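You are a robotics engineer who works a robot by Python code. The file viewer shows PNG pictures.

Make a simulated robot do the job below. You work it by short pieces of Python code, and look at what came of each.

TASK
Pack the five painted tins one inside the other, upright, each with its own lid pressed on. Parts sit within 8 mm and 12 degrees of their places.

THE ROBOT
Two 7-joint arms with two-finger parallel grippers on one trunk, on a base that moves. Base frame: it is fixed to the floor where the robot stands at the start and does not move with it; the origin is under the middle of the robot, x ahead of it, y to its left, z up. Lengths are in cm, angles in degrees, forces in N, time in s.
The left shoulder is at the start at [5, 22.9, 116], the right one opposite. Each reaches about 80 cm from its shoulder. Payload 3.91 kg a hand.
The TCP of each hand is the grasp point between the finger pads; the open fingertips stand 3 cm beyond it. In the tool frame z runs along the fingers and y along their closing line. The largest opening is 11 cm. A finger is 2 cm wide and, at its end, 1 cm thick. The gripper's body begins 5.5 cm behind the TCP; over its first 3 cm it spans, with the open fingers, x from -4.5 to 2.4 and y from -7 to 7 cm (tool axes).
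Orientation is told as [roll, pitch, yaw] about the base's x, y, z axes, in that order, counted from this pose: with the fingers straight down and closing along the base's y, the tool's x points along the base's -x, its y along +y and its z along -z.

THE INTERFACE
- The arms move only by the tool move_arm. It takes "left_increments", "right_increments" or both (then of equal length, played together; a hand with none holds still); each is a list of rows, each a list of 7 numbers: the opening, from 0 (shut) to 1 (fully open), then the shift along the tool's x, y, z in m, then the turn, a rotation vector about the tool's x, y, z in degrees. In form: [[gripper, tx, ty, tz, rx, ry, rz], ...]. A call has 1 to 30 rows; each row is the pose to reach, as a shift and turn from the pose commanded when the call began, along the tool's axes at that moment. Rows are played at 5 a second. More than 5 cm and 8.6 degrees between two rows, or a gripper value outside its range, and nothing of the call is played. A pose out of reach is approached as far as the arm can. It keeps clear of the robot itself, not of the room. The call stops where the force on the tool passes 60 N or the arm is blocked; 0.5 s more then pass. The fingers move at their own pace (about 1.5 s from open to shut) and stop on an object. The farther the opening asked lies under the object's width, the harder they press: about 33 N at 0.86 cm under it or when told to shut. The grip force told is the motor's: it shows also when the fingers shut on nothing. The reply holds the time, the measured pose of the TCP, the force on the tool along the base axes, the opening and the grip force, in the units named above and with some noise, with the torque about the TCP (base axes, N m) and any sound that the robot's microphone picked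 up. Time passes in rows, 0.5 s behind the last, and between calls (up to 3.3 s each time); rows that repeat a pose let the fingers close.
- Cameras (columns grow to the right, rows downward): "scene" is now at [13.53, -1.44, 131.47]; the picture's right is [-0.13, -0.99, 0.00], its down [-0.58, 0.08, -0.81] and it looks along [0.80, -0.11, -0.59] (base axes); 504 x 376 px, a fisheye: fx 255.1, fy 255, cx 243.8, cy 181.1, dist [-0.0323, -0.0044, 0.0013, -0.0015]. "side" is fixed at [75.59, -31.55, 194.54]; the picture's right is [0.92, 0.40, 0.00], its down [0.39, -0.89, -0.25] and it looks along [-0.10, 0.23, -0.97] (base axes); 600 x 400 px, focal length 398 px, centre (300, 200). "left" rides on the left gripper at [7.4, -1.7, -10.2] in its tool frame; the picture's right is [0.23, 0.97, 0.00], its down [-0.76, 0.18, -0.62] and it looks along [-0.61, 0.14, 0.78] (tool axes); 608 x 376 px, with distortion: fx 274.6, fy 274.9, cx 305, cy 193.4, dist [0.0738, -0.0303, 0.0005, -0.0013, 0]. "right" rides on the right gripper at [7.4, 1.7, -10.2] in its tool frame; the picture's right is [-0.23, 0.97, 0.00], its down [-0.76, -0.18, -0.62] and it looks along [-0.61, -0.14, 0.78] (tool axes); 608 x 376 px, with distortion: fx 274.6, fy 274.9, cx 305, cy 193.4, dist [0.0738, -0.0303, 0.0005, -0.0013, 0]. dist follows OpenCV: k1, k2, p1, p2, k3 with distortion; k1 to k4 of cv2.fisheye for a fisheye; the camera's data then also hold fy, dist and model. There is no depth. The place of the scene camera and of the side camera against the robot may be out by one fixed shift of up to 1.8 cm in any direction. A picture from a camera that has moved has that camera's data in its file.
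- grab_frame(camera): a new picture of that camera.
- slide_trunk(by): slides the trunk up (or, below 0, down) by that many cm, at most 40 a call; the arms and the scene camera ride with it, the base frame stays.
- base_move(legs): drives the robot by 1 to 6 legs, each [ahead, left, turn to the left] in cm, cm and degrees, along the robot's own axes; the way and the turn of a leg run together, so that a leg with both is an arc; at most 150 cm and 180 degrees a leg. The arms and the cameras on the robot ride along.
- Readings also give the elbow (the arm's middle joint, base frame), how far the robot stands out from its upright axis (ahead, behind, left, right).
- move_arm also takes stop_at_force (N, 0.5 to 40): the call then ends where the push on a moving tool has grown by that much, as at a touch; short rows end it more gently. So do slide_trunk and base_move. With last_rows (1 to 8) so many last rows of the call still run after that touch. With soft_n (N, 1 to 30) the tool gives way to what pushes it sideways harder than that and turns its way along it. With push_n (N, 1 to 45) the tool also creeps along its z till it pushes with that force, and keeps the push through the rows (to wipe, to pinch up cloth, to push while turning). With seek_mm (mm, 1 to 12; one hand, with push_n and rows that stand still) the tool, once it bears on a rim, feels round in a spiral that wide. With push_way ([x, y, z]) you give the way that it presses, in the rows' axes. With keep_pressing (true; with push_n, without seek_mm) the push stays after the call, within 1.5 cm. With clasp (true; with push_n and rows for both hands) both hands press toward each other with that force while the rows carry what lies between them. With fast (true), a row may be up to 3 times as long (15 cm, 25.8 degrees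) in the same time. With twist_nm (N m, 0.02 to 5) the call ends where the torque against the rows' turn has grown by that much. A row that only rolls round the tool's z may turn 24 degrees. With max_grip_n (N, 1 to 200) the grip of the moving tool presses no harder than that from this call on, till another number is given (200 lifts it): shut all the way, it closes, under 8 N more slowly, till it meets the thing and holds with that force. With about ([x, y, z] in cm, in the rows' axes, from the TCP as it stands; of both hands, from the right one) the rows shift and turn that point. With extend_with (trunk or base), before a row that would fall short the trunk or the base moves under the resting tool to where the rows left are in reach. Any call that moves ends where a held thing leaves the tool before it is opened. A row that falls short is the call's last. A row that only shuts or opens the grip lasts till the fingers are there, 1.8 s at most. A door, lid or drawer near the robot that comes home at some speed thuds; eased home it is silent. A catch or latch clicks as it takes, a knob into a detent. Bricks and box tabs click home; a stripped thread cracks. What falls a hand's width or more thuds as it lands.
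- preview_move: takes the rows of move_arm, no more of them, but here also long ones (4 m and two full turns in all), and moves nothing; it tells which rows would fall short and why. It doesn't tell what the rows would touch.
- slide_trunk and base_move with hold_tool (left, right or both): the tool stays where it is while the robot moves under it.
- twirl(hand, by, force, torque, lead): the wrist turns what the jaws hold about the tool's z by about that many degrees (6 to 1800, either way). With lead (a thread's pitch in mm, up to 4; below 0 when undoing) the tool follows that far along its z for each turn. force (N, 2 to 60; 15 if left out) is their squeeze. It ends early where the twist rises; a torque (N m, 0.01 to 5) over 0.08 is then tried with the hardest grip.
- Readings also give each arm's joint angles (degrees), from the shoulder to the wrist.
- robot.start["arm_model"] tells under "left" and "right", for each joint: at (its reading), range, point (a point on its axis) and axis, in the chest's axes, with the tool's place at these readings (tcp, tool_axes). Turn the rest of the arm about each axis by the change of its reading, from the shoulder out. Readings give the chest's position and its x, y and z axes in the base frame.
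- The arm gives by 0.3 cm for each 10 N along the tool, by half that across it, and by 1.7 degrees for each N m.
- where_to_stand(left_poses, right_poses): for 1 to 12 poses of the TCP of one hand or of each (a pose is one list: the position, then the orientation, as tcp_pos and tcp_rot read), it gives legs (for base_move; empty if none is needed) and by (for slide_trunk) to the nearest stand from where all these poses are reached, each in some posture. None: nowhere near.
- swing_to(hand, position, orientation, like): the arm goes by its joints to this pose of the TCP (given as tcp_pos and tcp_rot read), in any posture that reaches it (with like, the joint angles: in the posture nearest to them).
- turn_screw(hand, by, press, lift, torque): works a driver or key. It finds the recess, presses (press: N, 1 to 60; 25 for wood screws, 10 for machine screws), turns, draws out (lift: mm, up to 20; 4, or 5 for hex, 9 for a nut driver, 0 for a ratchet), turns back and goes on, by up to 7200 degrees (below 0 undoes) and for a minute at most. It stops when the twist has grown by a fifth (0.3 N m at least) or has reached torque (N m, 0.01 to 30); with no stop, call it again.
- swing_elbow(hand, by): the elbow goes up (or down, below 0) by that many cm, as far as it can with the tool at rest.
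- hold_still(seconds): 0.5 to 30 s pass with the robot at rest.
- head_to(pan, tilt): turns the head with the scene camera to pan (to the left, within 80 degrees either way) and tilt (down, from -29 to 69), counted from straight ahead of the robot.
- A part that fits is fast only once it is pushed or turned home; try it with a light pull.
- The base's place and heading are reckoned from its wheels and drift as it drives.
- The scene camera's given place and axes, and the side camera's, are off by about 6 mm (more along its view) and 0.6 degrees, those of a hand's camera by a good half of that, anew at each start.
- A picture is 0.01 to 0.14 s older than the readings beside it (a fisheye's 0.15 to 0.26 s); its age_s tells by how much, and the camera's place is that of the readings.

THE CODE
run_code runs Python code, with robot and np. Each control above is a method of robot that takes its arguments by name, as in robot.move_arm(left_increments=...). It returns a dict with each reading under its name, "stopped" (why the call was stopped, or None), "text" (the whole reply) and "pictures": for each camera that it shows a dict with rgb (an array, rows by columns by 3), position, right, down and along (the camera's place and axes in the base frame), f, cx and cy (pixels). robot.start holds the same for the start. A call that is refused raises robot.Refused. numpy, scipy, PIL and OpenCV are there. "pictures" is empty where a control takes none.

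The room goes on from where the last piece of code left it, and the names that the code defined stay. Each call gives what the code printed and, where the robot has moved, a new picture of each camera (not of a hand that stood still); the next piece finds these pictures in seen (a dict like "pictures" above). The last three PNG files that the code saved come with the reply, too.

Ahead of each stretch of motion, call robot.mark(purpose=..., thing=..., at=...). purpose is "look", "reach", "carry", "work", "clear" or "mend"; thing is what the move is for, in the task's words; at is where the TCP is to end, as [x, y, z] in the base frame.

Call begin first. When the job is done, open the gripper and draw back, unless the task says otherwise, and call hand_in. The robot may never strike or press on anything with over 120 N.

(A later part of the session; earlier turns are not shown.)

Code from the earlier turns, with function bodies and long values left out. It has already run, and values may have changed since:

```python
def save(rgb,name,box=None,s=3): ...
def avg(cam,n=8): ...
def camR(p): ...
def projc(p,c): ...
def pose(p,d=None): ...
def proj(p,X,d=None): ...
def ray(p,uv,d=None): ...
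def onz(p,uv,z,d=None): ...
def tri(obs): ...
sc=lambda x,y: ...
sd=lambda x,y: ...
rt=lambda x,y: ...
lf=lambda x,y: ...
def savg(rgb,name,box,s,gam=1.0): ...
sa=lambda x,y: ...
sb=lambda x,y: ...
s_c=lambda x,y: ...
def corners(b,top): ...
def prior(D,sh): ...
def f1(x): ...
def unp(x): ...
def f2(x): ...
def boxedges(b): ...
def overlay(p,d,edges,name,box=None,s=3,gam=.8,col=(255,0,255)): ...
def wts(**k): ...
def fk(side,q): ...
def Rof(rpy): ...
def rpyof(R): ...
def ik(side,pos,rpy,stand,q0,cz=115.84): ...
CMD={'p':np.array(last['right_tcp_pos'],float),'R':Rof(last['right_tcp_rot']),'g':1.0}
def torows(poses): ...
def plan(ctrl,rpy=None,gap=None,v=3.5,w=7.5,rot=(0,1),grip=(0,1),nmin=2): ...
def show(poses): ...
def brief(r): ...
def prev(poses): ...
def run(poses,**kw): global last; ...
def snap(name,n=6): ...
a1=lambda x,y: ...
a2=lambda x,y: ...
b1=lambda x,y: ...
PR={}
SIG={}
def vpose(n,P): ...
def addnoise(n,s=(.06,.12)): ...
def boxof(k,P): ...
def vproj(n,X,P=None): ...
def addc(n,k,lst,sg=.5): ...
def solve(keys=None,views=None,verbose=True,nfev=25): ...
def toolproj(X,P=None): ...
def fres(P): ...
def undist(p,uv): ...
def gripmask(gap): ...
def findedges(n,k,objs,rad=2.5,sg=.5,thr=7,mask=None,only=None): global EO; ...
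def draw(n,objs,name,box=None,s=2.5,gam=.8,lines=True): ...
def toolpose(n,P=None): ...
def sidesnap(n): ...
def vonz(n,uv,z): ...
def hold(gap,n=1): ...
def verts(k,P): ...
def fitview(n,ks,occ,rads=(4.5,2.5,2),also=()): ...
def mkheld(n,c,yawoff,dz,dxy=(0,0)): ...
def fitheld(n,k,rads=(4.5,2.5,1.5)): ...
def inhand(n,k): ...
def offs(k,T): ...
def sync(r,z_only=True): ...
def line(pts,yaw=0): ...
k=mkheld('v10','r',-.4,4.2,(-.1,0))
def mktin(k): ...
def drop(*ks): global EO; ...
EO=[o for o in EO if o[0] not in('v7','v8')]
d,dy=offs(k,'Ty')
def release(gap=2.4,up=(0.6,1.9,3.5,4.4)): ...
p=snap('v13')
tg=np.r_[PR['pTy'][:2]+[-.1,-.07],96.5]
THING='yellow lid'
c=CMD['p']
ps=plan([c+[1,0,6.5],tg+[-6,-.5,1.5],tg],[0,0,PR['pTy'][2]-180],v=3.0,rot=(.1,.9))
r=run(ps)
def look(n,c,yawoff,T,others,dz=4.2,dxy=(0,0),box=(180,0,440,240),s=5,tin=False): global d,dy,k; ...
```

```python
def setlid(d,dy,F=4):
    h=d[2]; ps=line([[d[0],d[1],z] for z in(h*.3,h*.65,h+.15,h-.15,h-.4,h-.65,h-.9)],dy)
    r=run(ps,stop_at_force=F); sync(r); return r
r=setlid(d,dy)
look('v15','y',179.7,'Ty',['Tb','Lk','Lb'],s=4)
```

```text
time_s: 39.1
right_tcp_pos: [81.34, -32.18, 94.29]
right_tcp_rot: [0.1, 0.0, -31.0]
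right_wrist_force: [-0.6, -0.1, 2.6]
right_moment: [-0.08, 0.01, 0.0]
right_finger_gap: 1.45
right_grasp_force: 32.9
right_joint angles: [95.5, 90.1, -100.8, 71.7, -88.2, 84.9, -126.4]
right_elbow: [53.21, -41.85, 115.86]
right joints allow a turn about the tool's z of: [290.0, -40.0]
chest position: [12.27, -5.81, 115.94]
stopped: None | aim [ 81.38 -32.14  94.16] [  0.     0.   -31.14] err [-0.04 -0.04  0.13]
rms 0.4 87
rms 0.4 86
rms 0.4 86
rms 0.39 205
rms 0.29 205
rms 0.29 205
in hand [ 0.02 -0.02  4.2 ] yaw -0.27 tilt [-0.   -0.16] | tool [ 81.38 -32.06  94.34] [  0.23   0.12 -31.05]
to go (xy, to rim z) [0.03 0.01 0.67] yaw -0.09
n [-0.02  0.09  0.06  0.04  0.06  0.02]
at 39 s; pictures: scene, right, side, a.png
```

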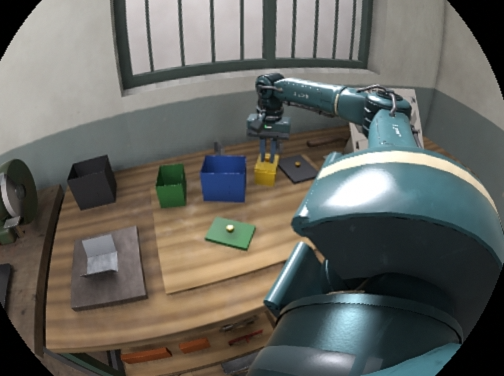

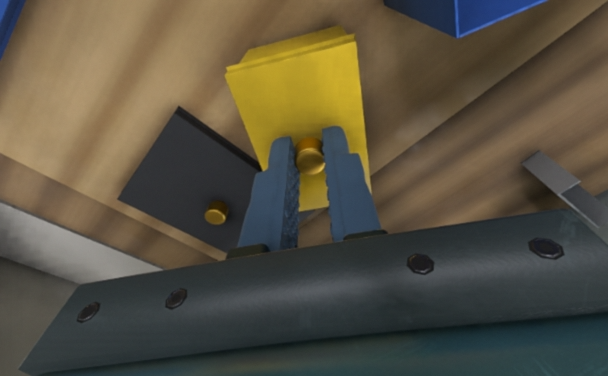

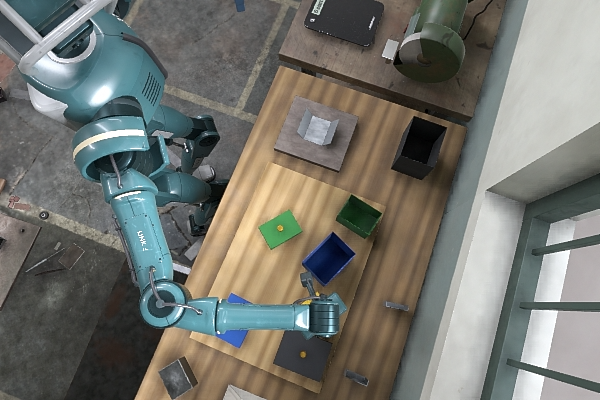

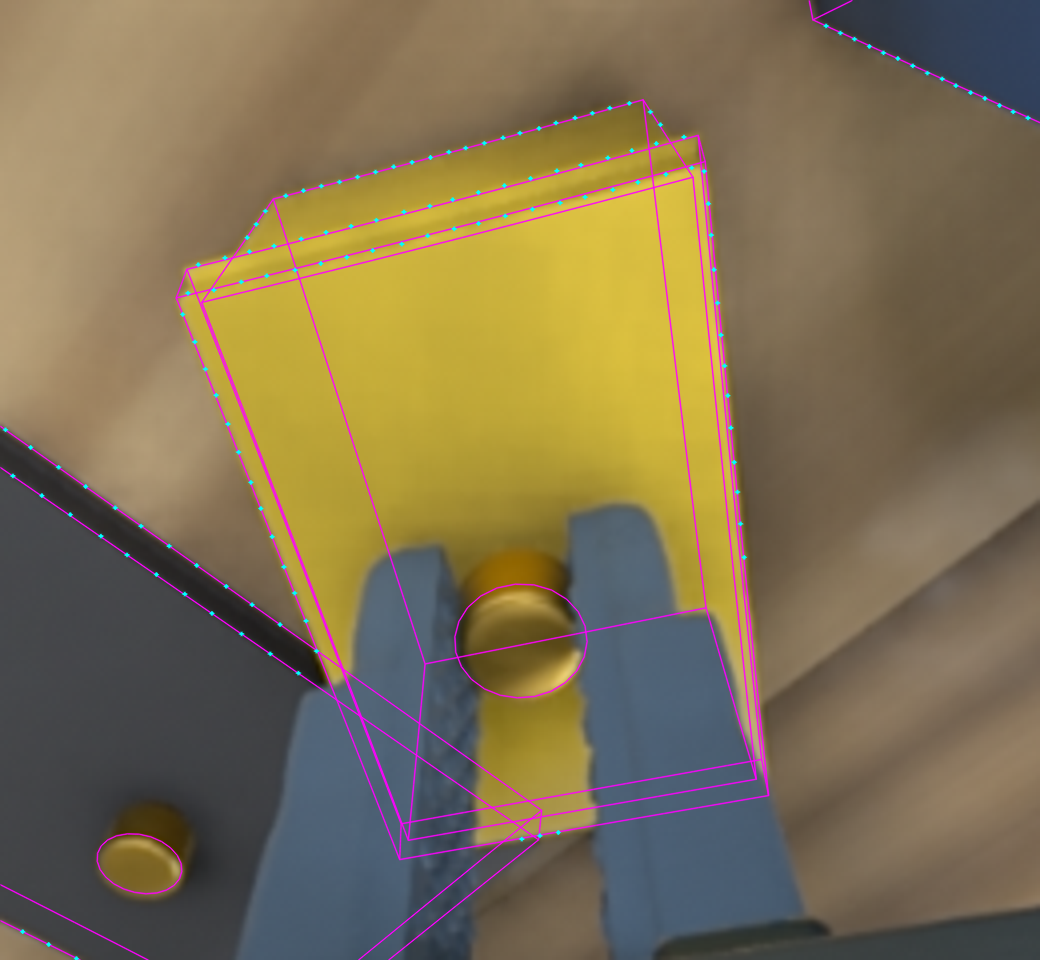

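```python
def press(F=25,n=7):
    robot.mark(purpose='work',thing=THING,at=(CMD['p']-[0,0,.1]).tolist())
    return run(hold(0,n),push_n=F)
def liftcheck(dest):
    robot.mark(purpose='carry',thing=THING,at=list(map(float,dest)))
    r=run(line([[0,0,z] for z in(.7,1.6,2.6,3.4,3.8)]))
    CMD['p'][2]=r['right_tcp_pos'][2]; return r
r=press()
if 'snap' in r['text']:
    THING='yellow tin'; r=liftcheck([81.6,-4.8,94.3])
```

```text
time_s: 40.7
right_tcp_pos: [81.44, -32.11, 94.21]
right_tcp_rot: [0.6, -0.2, -31.0]
right_wrist_force: [-1.2, -3.1, 24.8]
right_mean force: [0.5, -2.28, 19.53]
right_moment: [-0.17, 0.1, -0.01]
right_finger_gap: 1.45
right_grasp_force: 33.3
right_joint angles: [94.9, 89.9, -100.7, 71.3, -87.9, 84.1, -126.5]
right_elbow: [53.03, -41.89, 115.66]
right joints allow a turn about the tool's z of: [290.0, -40.0]
chest position: [12.1, -5.8, 116.09]
heard: snap
stopped: None | aim [ 81.38 -32.14  94.16] [  0.     0.   -31.14] err [0.06 0.03 0.05]
time_s: 42.0
right_tcp_pos: [81.25, -31.94, 96.71]
right_tcp_rot: [0.2, 0.1, -31.0]
right_wrist_force: [0.3, -0.6, -1.9]
right_moment: [-0.02, 0.02, 0.03]
right_finger_gap: 1.45
right_grasp_force: 33.1
right_joint angles: [96.8, 90.4, -97.2, 72.2, -89.7, 89.5, -126.1]
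right_elbow: [52.79, -42.1, 115.88]
right joints allow a turn about the tool's z of: [290.0, -40.0]
chest position: [12.43, -5.78, 115.99]
stopped: None | aim [ 81.38 -32.14  97.96] [  0.     0.   -31.14] err [-0.13  0.2  -1.25]
at 42 s; pictures: scene, right, side
```

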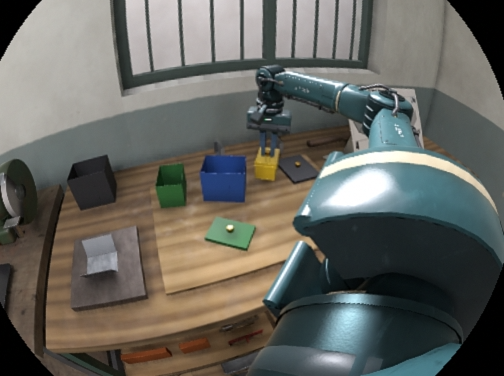

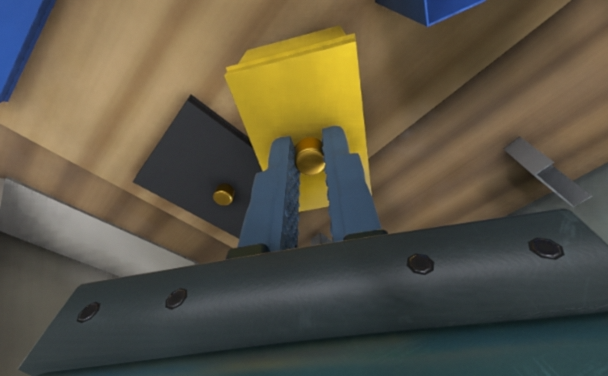

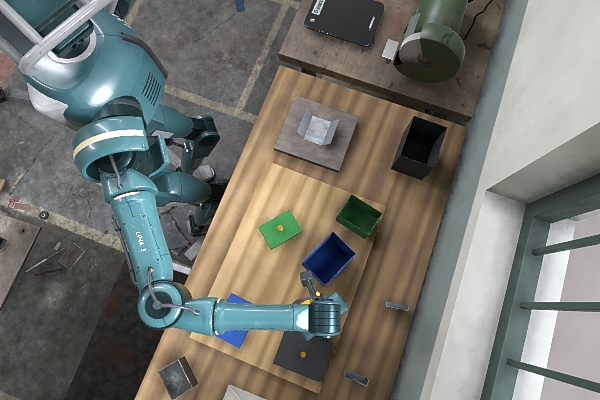

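```python
CMD['p']=np.array([81.25,-31.94,96.71])
tg=np.r_[PR['pTg'][:2]+[-.05,-.07],PR['zb'][0]+PR['sTg'][2]+8.57+1.5]
c=CMD['p']
ps=plan([c+[0,0,11],[81.4,-18,108],tg+[0,0,4.5],tg],[0,0,PR['pTg'][2]-180+.3],v=3.0,rot=(0.2,.9))
prev(ps)
r=run(ps)
look('v16','y',179.7,'Tg',['Tb','Tk'],dz=4.15,box=None,s=2.5,tin=True)
```

```text
every row is in reach
time_s: 45.9
right_tcp_pos: [81.72, -4.98, 102.89]
right_tcp_rot: [-0.1, 0.0, -9.4]
right_wrist_force: [-0.4, 0.6, -3.1]
right_moment: [0.03, 0.02, -0.04]
right_finger_gap: 1.45
right_grasp_force: 32.7
right_joint angles: [97.0, 57.9, -89.7, 67.8, -89.0, 97.2, -119.5]
right_elbow: [61.25, -27.19, 117.98]
right joints allow a turn about the tool's z of: [290.0, -50.0]
chest position: [12.42, -5.78, 115.88]
stopped: None | aim [ 81.54  -4.9  102.82] [ 0.    0.   -9.23] err [ 0.18 -0.08  0.07]
rms 0.35 87
rms 0.35 87
rms 0.35 87
rms 0.54 285
rms 0.45 285
rms 0.44 284
in hand [ 0.03 -0.02  4.16] yaw -0.05 tilt [ 0.01 -0.16] | tool [ 81.61  -4.97 103.02] [-0.03 -0.18 -9.45]
to go (xy, to rim z) [ 0.01  0.15 -6.11] yaw -0.03
n [ 0.04  0.03  0.02 -0.06 -0.11 -0.  ]
at 46 s; pictures: scene, right, side, a.png
```

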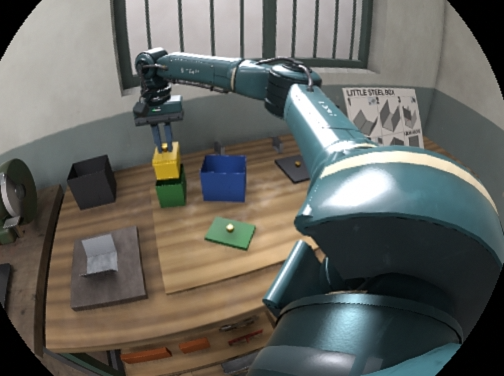

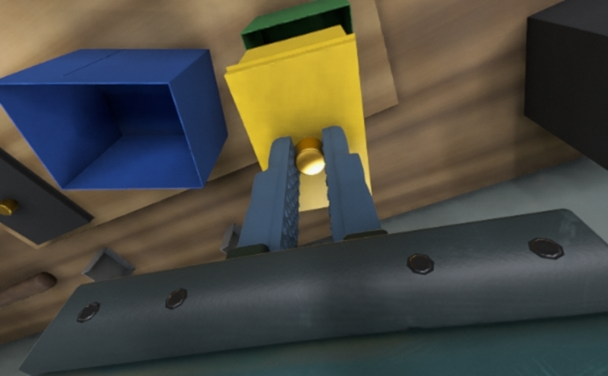

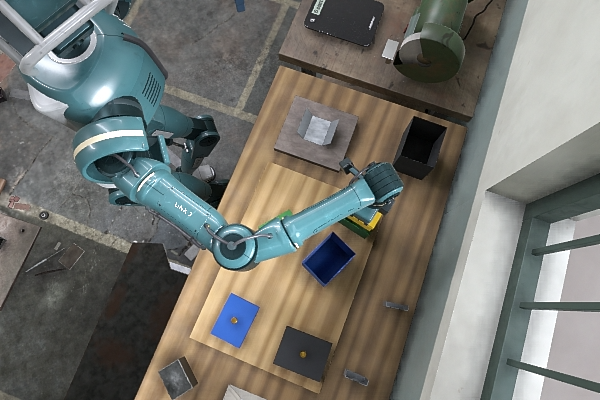

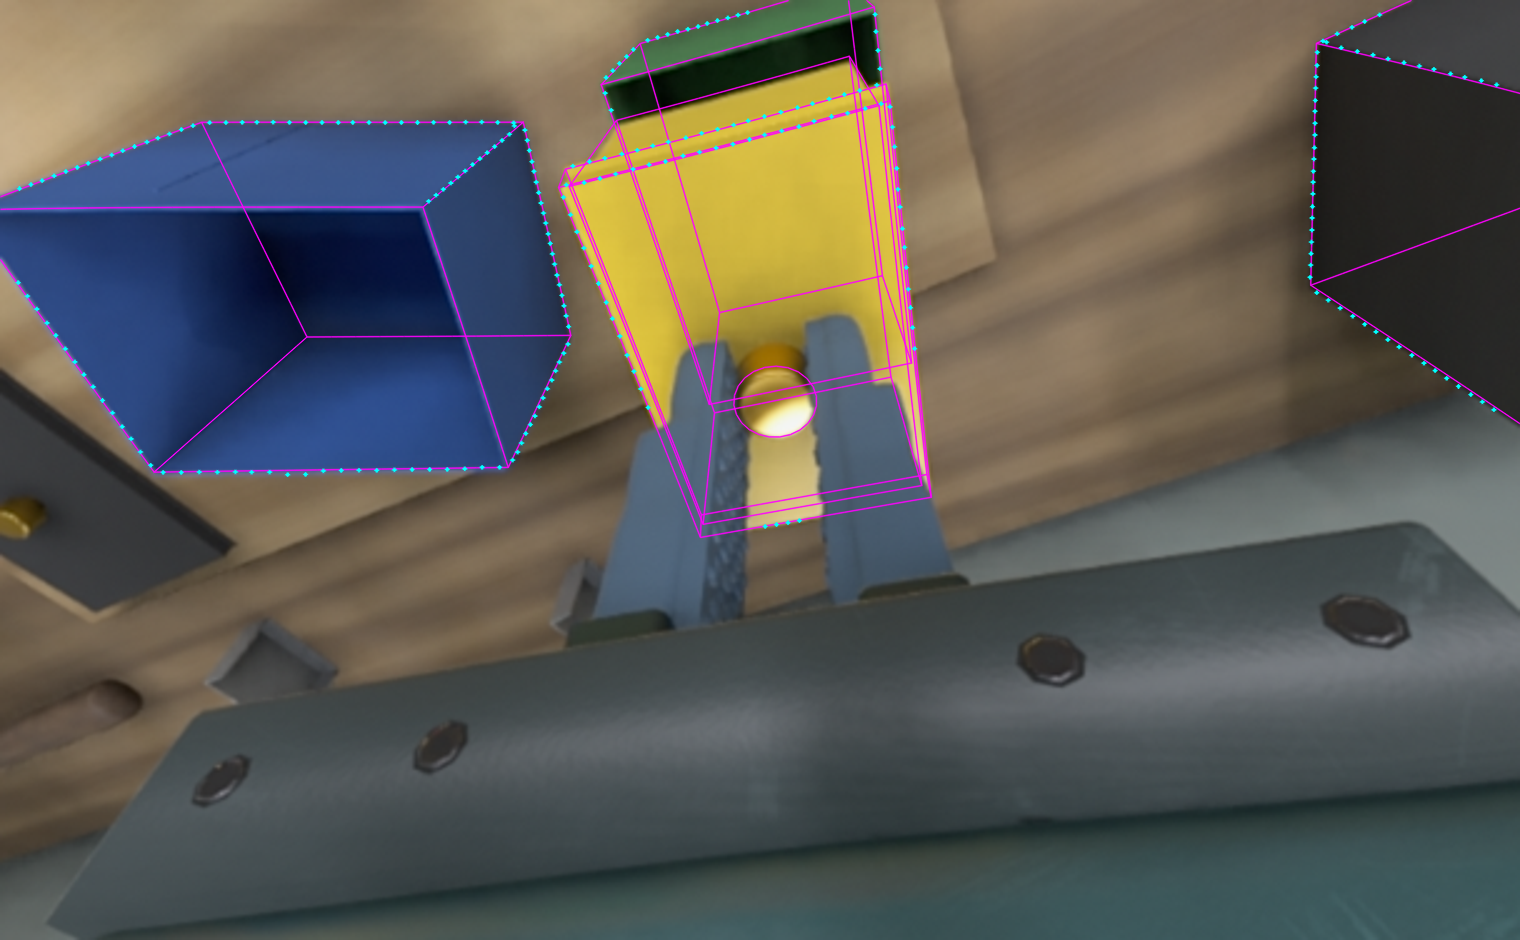

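```python
drop('Lr@v6','Lr@v10','Ly@v14','Ly@v15')
solve(verbose=False); d,dy=offs(k,'Tg')
for a in('Dright','zb','zt','pTg','sTg','pTb','sTb','pTk','sTk','pLg'): print(a,PR[a])
def lowerin(d,dy,zend):
    h=CMD['p'][2]-zend; zs=[.5]+list(np.linspace(1.3,h-1.3,int(round((h-2.6)/1.0))+1))+[h-.7,h-.35,h-.1,h+.1,h+.35]
    r=run(line([[d[0],d[1],-z] for z in zs],dy),stop_at_force=5); sync(r); return r
r=lowerin(d,dy,94.3)
snap('v17',4); addnoise('v17',(.09,.16)); fitview('v17',['Tg','Tb','Tk'],['Tg','Tb','Tk']); inhand('v17','Tg'); draw('v17',['Tg','Tb','Tk'],'a.png',s=2)
```

```text
rms 0.46 3409
to go (xy, to rim z) [-0.01  0.16 -6.1 ] yaw -0.1
Dright [-0.21 -0.02  0.85 -0.01 -0.24  0.17]
zb [85.72]
zt [84.87]
pTg [ 81.55  -4.84 170.43]
sTg [9.53 6.74 7.08]
pTb [ 78.49 -18.79  68.34]
sTb [10.89  8.05  9.16]
pTk [89.65 19.4  92.31]
sTk [12.11  9.36 11.04]
pLg [ 63.44 -15.79  53.9 ]
time_s: 50.2
right_tcp_pos: [81.48, -4.88, 94.24]
right_tcp_rot: [0.0, 0.0, -9.4]
right_wrist_force: [-1.4, 0.5, 0.0]
right_moment: [0.08, 0.02, 0.02]
right_finger_gap: 1.45
right_grasp_force: 32.9
right_joint angles: [87.4, 58.4, -90.9, 68.7, -90.2, 86.4, -119.2]
right_elbow: [61.36, -27.2, 115.0]
right joints allow a turn about the tool's z of: [290.0, -50.0]
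chest position: [12.38, -5.79, 115.89]
stopped: None | aim [81.53 -4.74 93.95] [ 0.    0.   -9.33] err [-0.05 -0.14  0.29]
rms 0.36 181
rms 0.37 180
rms 0.37 180
in hand [0.05 0.01 8.57] yaw -0.15 tilt None | tool [81.57 -4.89 94.29] [ 0.23 -0.13 -9.42]
at 50 s; pictures: scene, right, side, a.png
```

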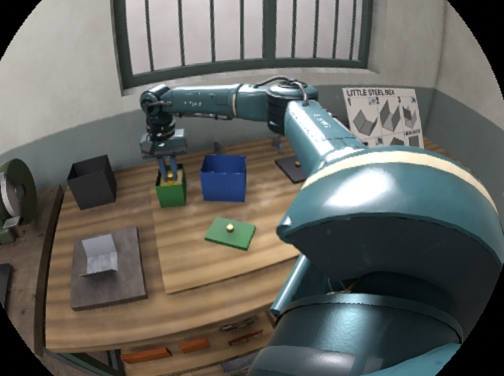

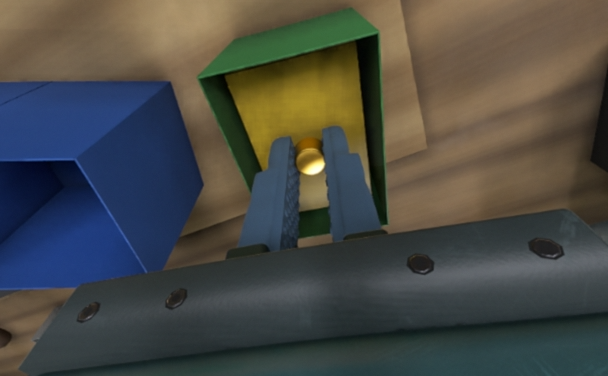

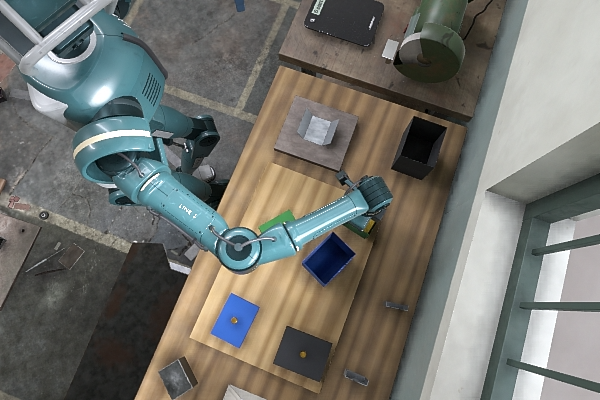

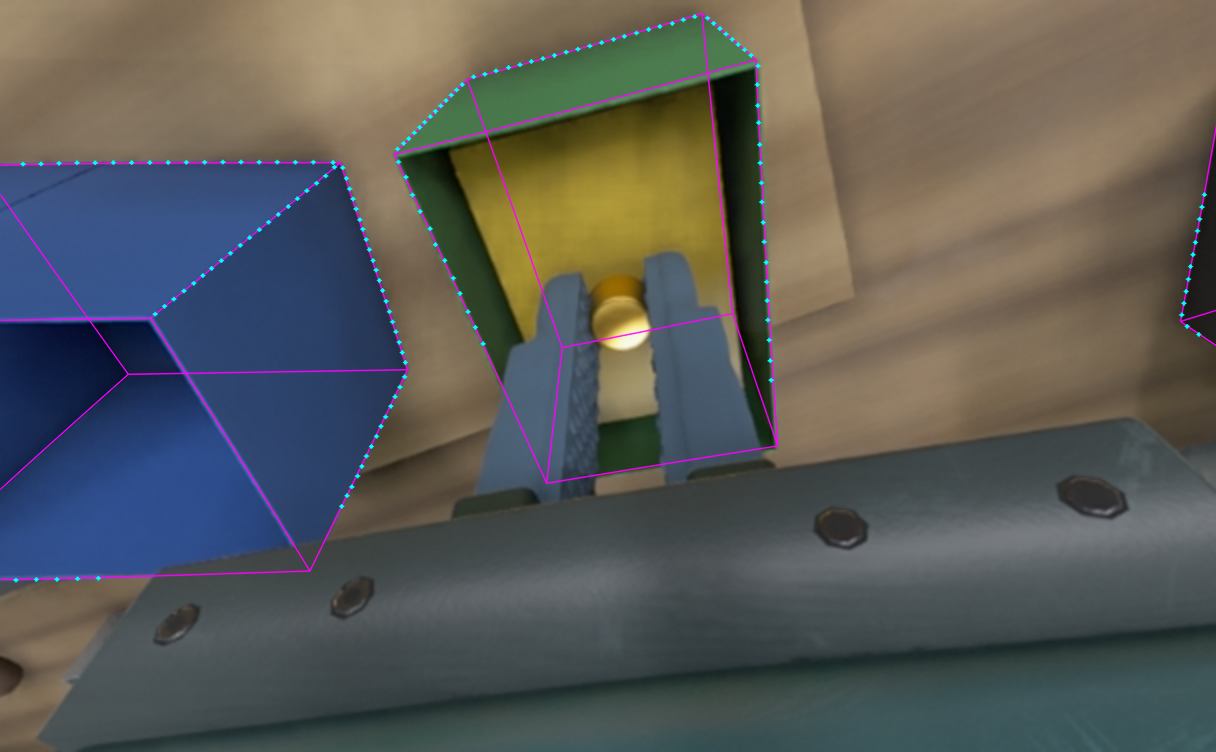

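```python
r=release(2.6,up=(.8,2.2,3.9,4.9))
tg=np.r_[PR['pLg'][:2]+[-.03,-.06],89.92]; THING='green lid'
robot.mark(purpose='reach',thing=THING,at=tg.tolist())
c=CMD['p']
ps=plan([c+[-6,-1.5,1],tg+[0,0,7],tg],[0,0,PR['pLg'][2]-90],3.2,v=3.0,rot=(0,.75),grip=(0,.4))
r=run(ps)
p=snap('v18'); addnoise('v18',(.09,.16)); fitview('v18',['Lg','Tb','Tg'],['Lg','Tb','Tg']); inhand('v18','Lg')
draw('v18',['Lg','Tb','Tg','Lb'],'a.png',s=2)
```

```text
time_s: 51.8
right_tcp_pos: [81.59, -4.87, 98.95]
right_tcp_rot: [0.0, 0.0, -9.4]
right_wrist_force: [0.3, 0.4, -0.3]
right_moment: [-0.02, 0.03, -0.02]
right_finger_gap: 2.53
right_grasp_force: 0.1
right_joint angles: [92.8, 58.4, -90.7, 68.7, -89.2, 91.9, -119.1]
right_elbow: [61.35, -27.13, 117.02]
right joints allow a turn about the tool's z of: [290.0, -50.0]
chest position: [12.31, -5.77, 116.1]
stopped: None | aim [81.53 -4.74 98.85] [ 0.    0.   -9.33] err [ 0.06 -0.13  0.1 ]
time_s: 54.6
right_tcp_pos: [63.7, -16.0, 90.0]
right_tcp_rot: [0.3, 0.2, -36.1]
right_wrist_force: [-0.4, -0.2, -0.6]
right_moment: [0.0, 0.0, -0.01]
right_finger_gap: 3.25
right_grasp_force: 0.1
right_joint angles: [80.5, 92.9, -95.1, 121.3, -97.2, 77.0, -73.6]
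right_elbow: [52.06, -43.0, 115.72]
right joints allow a turn about the tool's z of: [240.0, -90.0]
chest position: [12.32, -5.76, 116.11]
stopped: None | aim [ 63.41 -15.85  89.92] [  0.    0.  -36.1] err [ 0.29 -0.15  0.08]
rms 0.44 115
rms 0.38 115
rms 0.38 115
in hand [ 0.17 -0.02  4.25] yaw -0.04 tilt None | tool [ 63.6  -15.91  89.97] [  0.36   0.33 -36.06]
at 55 s; pictures: scene, right, side, a.png
```

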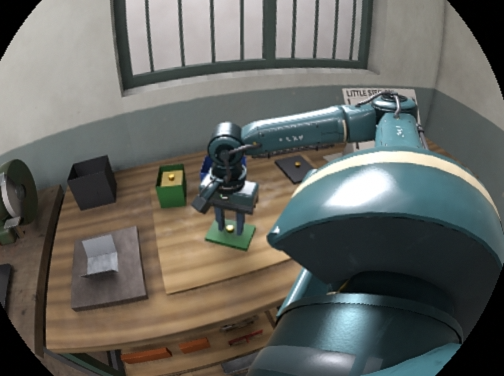

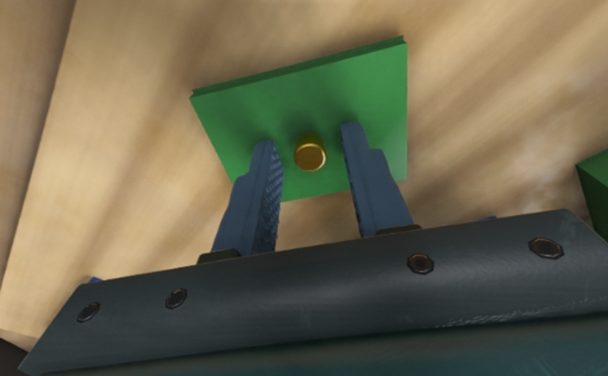

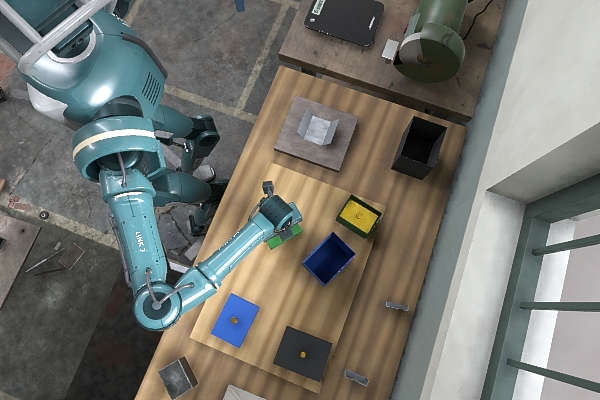

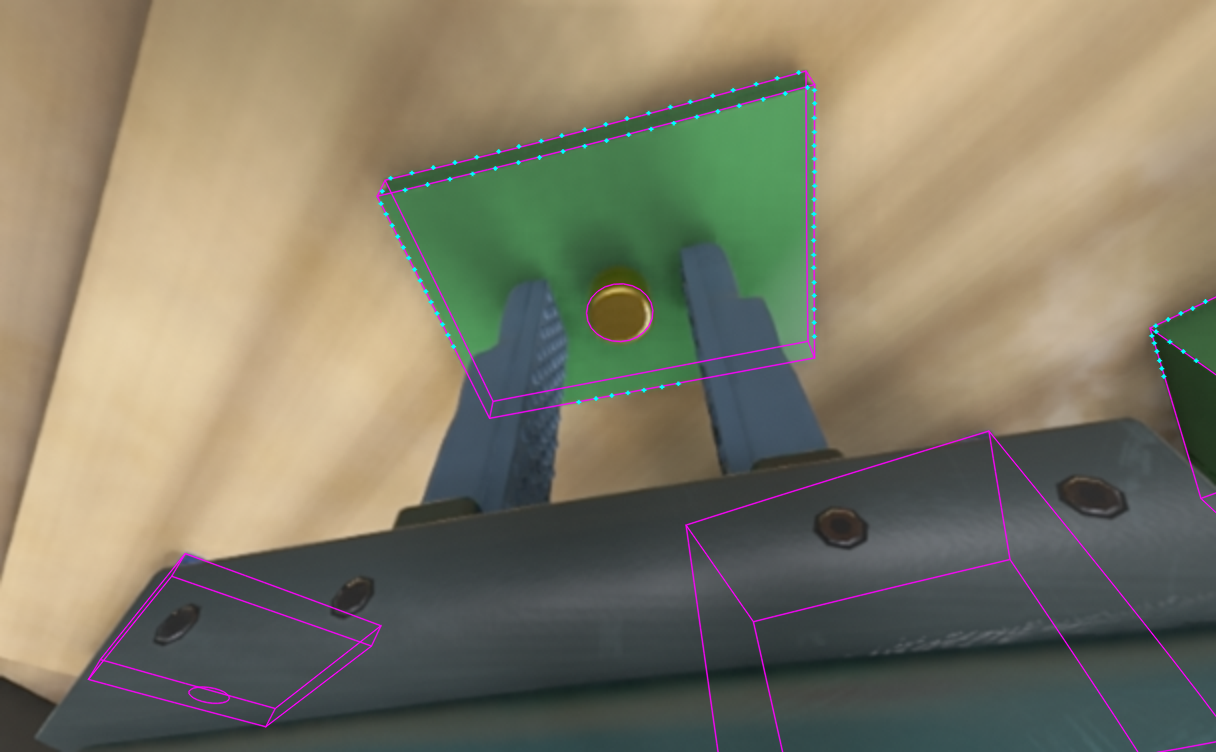

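```python
r=run(hold(0))
assert 1.1<r['right_finger_gap']<1.7
tg=np.r_[PR['pTg'][:2]+[-.07,-.05],98.55]
robot.mark(purpose='carry',thing=THING,at=(tg-[0,0,2.3]).tolist())
c=CMD['p']
ps=plan([c+[.5,2,8],[73,-4.8,100.8],tg],[0,0,PR['pTg'][2]-270+.1],v=3.0,rot=(.1,.95))
r=run(ps)
look('v19','g',270,'Tg',['Tb'],dz=4.25,dxy=(.17,0),box=(140,0,460,250),s=4.5)
drop('Ly@v16'); solve(verbose=False); inhand('v19',k); d,dy=offs(k,'Tg'); print(PR['sLg'],PR['sTg'])
```

```text
time_s: 55.4
right_tcp_pos: [63.71, -16.0, 89.99]
right_tcp_rot: [0.3, 0.2, -36.1]
right_wrist_force: [-0.5, 0.3, -0.2]
right_mean force: [-0.09, -0.05, 0.18]
right_moment: [0.02, -0.03, 0.01]
right_finger_gap: 1.47
right_grasp_force: 33.5
right_joint angles: [80.4, 92.8, -95.1, 121.2, -97.2, 77.0, -73.6]
right_elbow: [52.06, -43.0, 115.72]
right joints allow a turn about the tool's z of: [240.0, -90.0]
chest position: [12.32, -5.77, 116.11]
stopped: None | aim [ 63.41 -15.85  89.92] [  0.    0.  -36.1] err [ 0.3  -0.15  0.07]
time_s: 58.4
right_tcp_pos: [81.72, -5.14, 98.65]
right_tcp_rot: [-0.1, 0.0, -99.4]
right_wrist_force: [0.0, 0.1, -0.9]
right_moment: [-0.01, -0.04, -0.01]
right_finger_gap: 1.47
right_grasp_force: 32.9
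right_joint angles: [91.7, 58.6, -89.5, 68.6, -89.7, 92.2, -29.6]
right_elbow: [61.35, -27.32, 116.55]
right joints allow a turn about the tool's z of: [200.0, -140.0]
chest position: [12.37, -5.83, 116.06]
stopped: None | aim [81.48 -4.89 98.55] [  0.     0.   -99.47] err [ 0.24 -0.25  0.1 ]
rms 0.51 100
rms 0.44 99
rms 0.4 98
rms 0.76 139
rms 0.37 139
rms 0.37 138
in hand [ 0.2  -0.03  4.21] yaw 0.03 tilt [-0.06 -0.09] | tool [81.69 -4.99 98.58] [ -0.1    0.14 -99.19]
to go (xy, to rim z) [-0.14 -0.06 -1.57] yaw -0.41
n [ 0.12  0.08 -0.01  0.08 -0.08  0.07]
rms 0.45 3729
in hand [ 0.22 -0.02  4.16] yaw 0.06 tilt [ 0.07 -0.  ] | tool [81.63 -5.03 98.57] [ -0.12   0.09 -99.23]
to go (xy, to rim z) [-0.13 -0.04 -1.55] yaw -0.55
[9.82 7.04] [9.51 6.73 7.05]
at 58 s; pictures: scene, right, side, a.png
```

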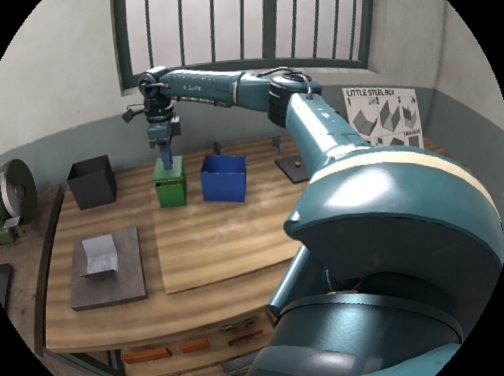

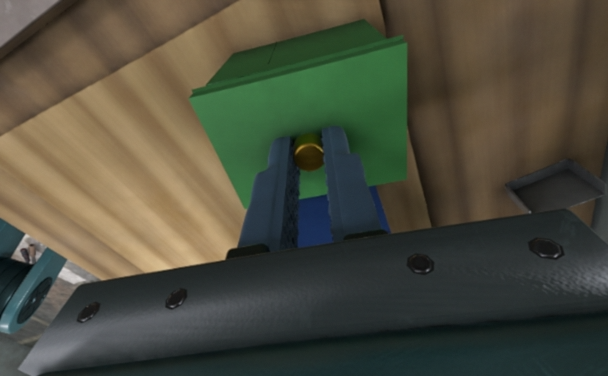

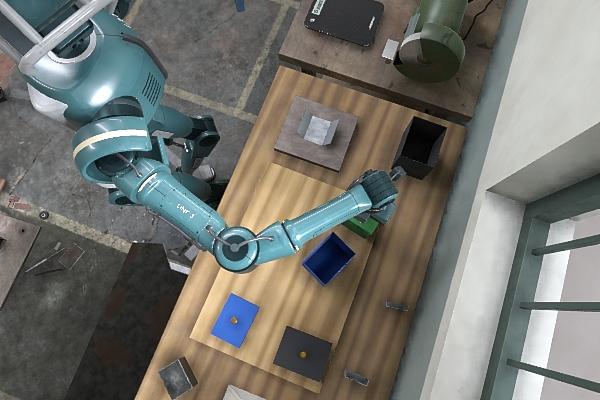

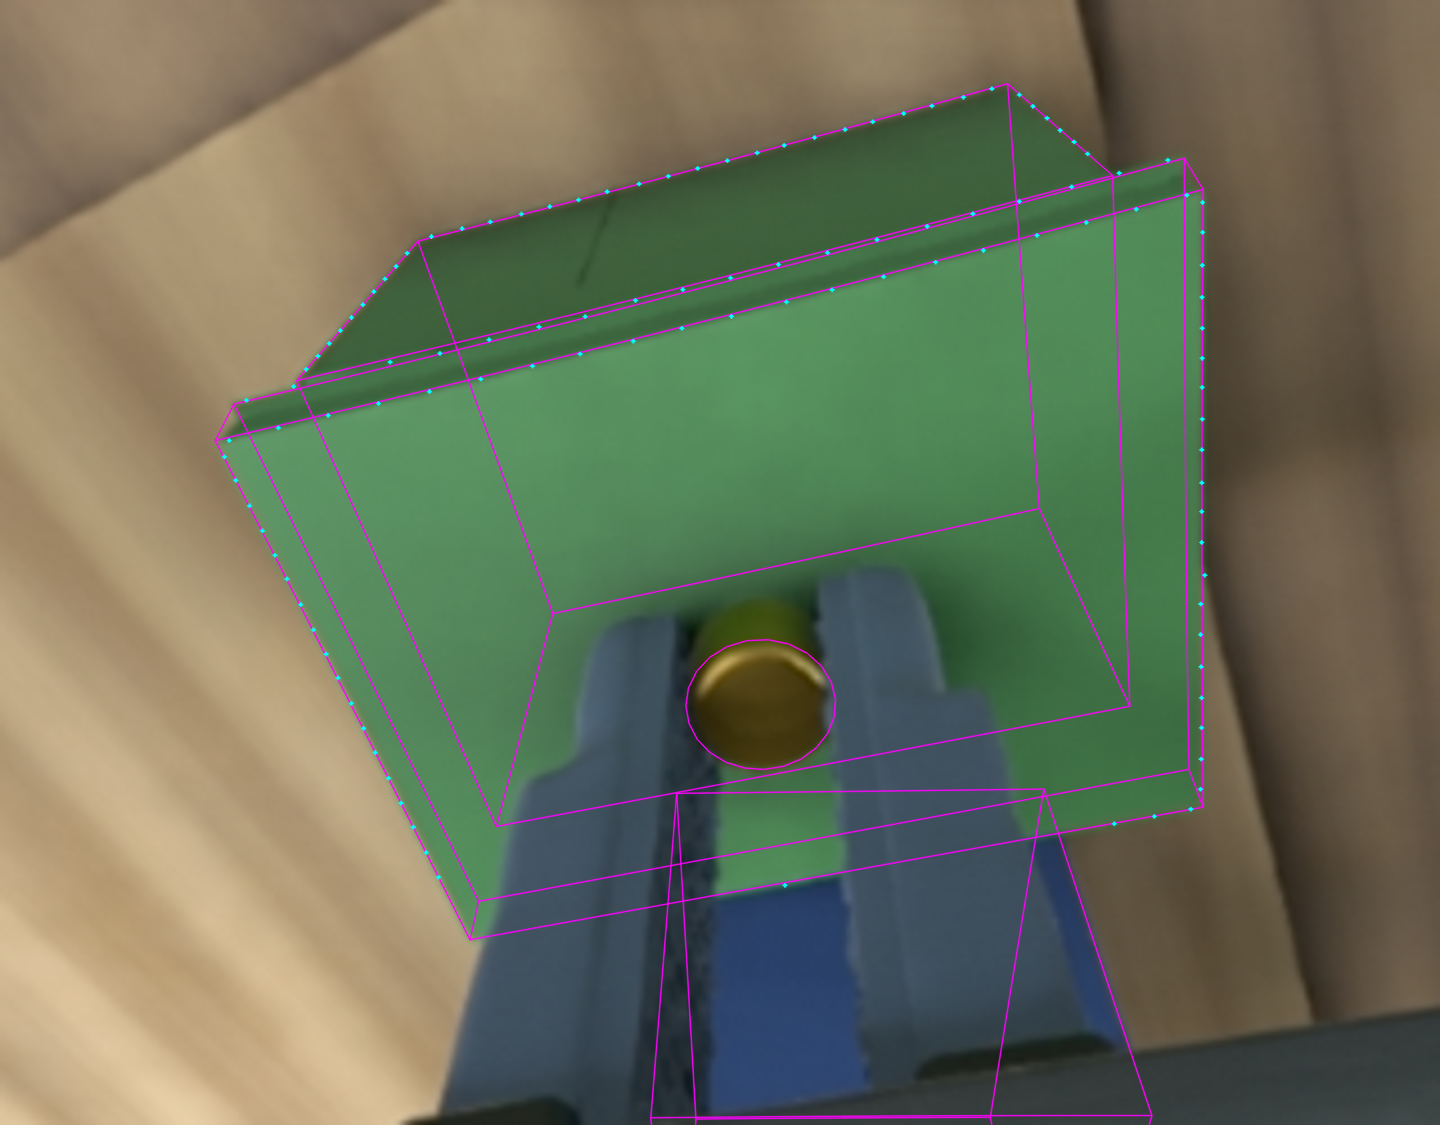

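```python
r=setlid(d*[.85,1,1],-.5)
drop(k)
look('v20','g',270,'Tg',['Tb'],dz=4.2,dxy=(.2,0),box=(140,0,460,250),s=3.5)
```

```text
time_s: 60.3
right_tcp_pos: [81.36, -5.12, 96.25]
right_tcp_rot: [0.1, 0.2, -100.0]
right_wrist_force: [-0.1, 0.5, 1.8]
right_moment: [0.01, -0.03, 0.01]
right_finger_gap: 1.47
right_grasp_force: 33.2
right_joint angles: [90.7, 59.0, -92.3, 69.6, -89.0, 88.4, -28.3]
right_elbow: [61.36, -27.17, 116.35]
right joints allow a turn about the tool's z of: [200.0, -140.0]
chest position: [12.35, -5.84, 116.06]
stopped: None | aim [81.37 -4.93 96.1 ] [  0.     0.   -99.97] err [-0.01 -0.19  0.15]
rms 0.43 100
rms 0.34 99
rms 0.34 98
rms 0.29 135
rms 0.29 134
rms 0.29 134
in hand [ 0.21 -0.02  4.17] yaw -0.01 tilt [0.12 0.03] | tool [81.43 -5.06 96.39] [  0.17   0.24 -99.95]
to go (xy, to rim z) [ 0.03 -0.02  0.64] yaw 0.24
n [ 0.02  0.03 -0.01  0.02 -0.03  0.01]
at 60 s; pictures: scene, right, side, a.png
```

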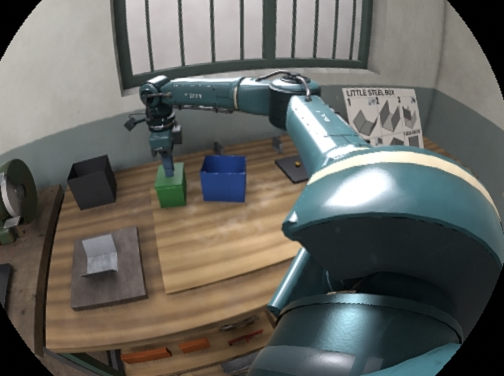

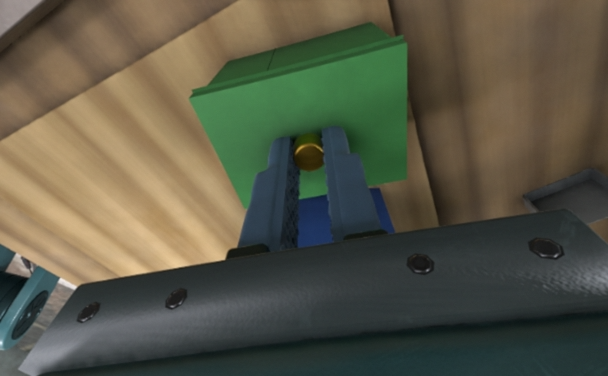

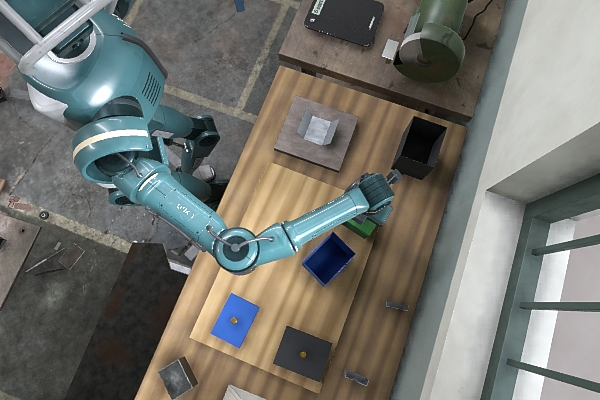

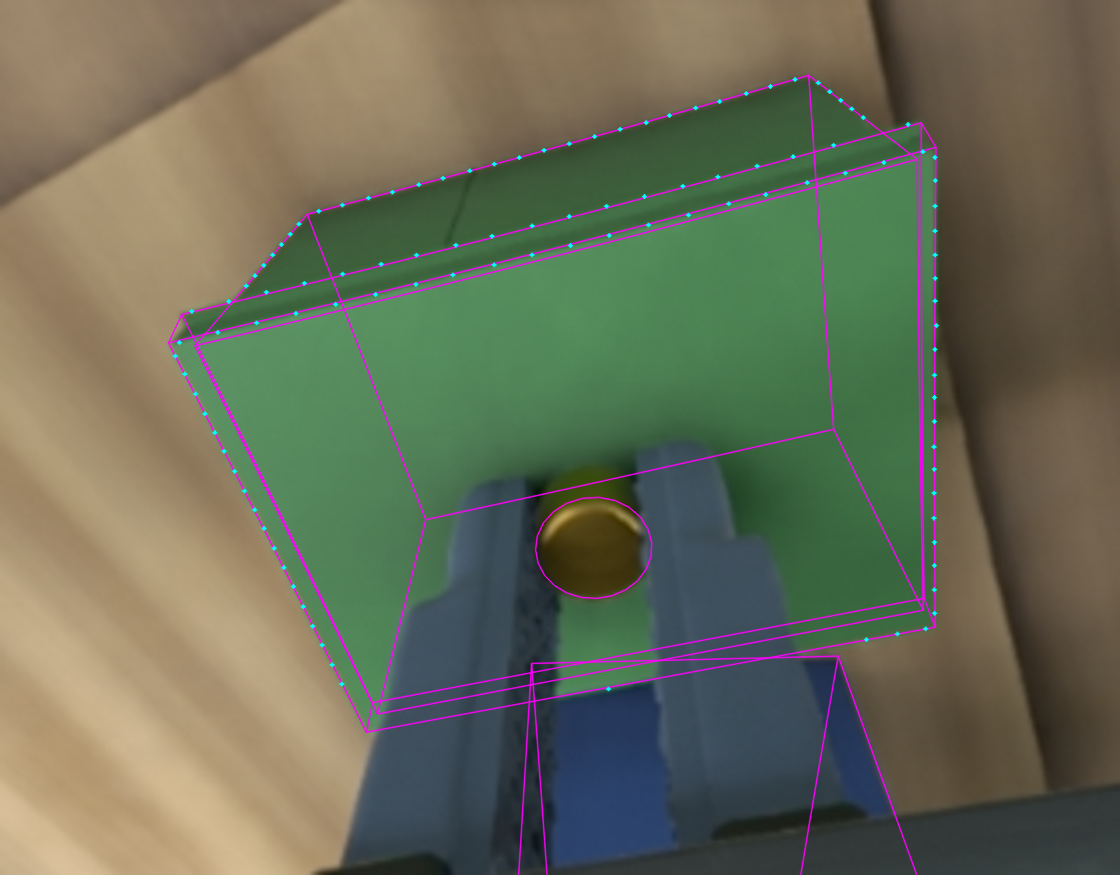

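```python
drop(k)
r=press()
if 'snap' in r['text']:
    THING='green tin'; r=liftcheck([78.5,-18.8,96.3])
```

```text
time_s: 61.9
right_tcp_pos: [81.59, -5.1, 96.23]
right_tcp_rot: [0.3, 0.4, -100.0]
right_wrist_force: [0.0, -4.0, 24.5]
right_mean force: [-0.33, -3.37, 18.61]
right_moment: [-0.05, 0.07, -0.02]
right_finger_gap: 1.47
right_grasp_force: 33.2
right_joint angles: [90.1, 58.9, -92.1, 69.1, -89.1, 87.7, -28.6]
right_elbow: [61.41, -27.64, 115.87]
right joints allow a turn about the tool's z of: [200.0, -140.0]
chest position: [12.05, -5.98, 115.97]
heard: snap
stopped: None | aim [81.37 -4.93 96.1 ] [  0.     0.   -99.97] err [ 0.22 -0.17  0.13]
time_s: 63.3
right_tcp_pos: [81.47, -4.94, 98.81]
right_tcp_rot: [-0.2, 0.1, -100.0]
right_wrist_force: [0.1, -0.5, -6.2]
right_moment: [-0.01, 0.01, 0.0]
right_finger_gap: 1.47
right_grasp_force: 33.3
right_joint angles: [92.8, 58.8, -91.1, 69.4, -89.0, 91.8, -28.3]
right_elbow: [61.34, -27.4, 116.99]
right joints allow a turn about the tool's z of: [200.0, -140.0]
chest position: [12.45, -5.78, 115.93]
stopped: None | aim [81.37 -4.93 99.9 ] [  0.     0.   -99.97] err [ 0.1  -0.01 -1.09]
at 63 s; pictures: scene, right, side
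```

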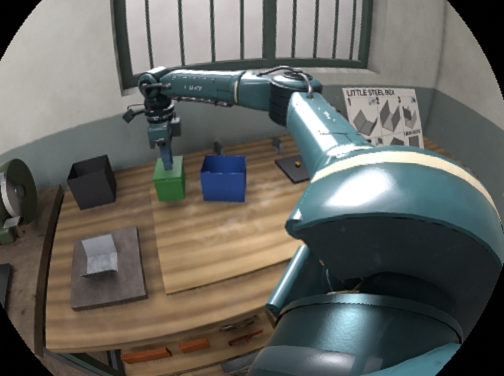

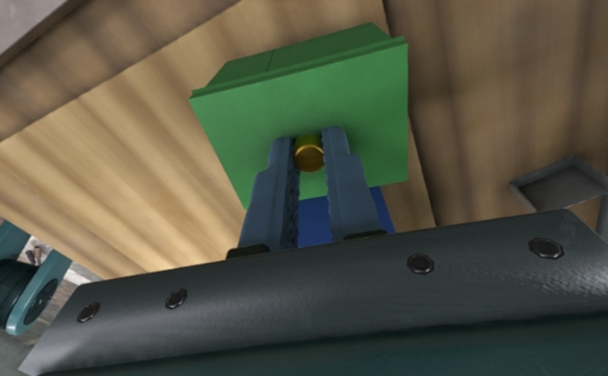

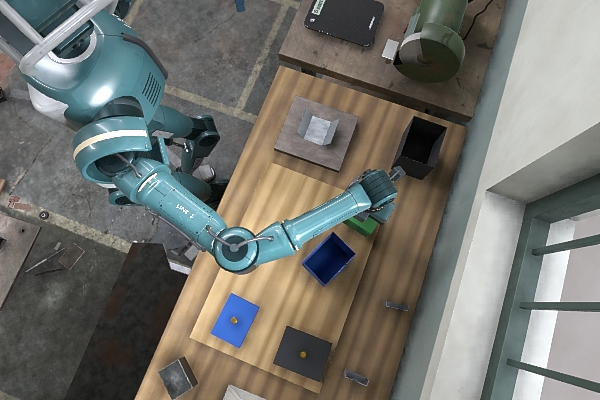

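```python
CMD['p']=np.array([81.47,-4.92,98.85])
tg=np.r_[PR['pTb'][:2]+[.15,-.07],107.0]
c=CMD['p']
ps=plan([c+[0,0,9.3],tg+[.6,3,1.5],tg],[0,0,PR['pTb'][2]-90],v=2.4,w=6.5,rot=(0.05,.95))
prev(ps)
r=run(ps)
look('v21','g',270,'Tb',['Lk'],dz=4.2,dxy=(.2,0),box=None,s=2.5,tin=True)
```

```text
every row is in reach
time_s: 66.8
right_tcp_pos: [78.49, -19.02, 106.71]
right_tcp_rot: [0.2, -0.1, -21.6]
right_wrist_force: [-0.2, 0.8, -5.0]
right_moment: [-0.04, 0.01, -0.03]
right_finger_gap: 1.47
right_grasp_force: 32.5
right_joint angles: [101.3, 79.8, -85.3, 82.8, -90.0, 105.9, -114.2]
right_elbow: [56.45, -37.6, 117.57]
right joints allow a turn about the tool's z of: [280.0, -50.0]
chest position: [12.44, -5.8, 115.93]
stopped: None | aim [ 78.61 -18.84 107.  ] [  0.     0.   -21.62] err [-0.12 -0.18 -0.29]
rms 1.03 92
rms 0.4 84
rms 0.39 84
rms 0.58 199
rms 0.37 197
rms 0.37 197
in hand [ 0.2  -0.02  4.09] yaw -0.04 tilt [ 0.07 -0.11] | tool [ 78.58 -18.99 106.84] [  0.12  -0.02 -21.7 ]
to go (xy, to rim z) [ 0.07  0.16 -7.8 ] yaw 0.12
n [ 0.08  0.02  0.13 -0.01 -0.04 -0.07]
at 67 s; pictures: scene, right, side, a.png
```

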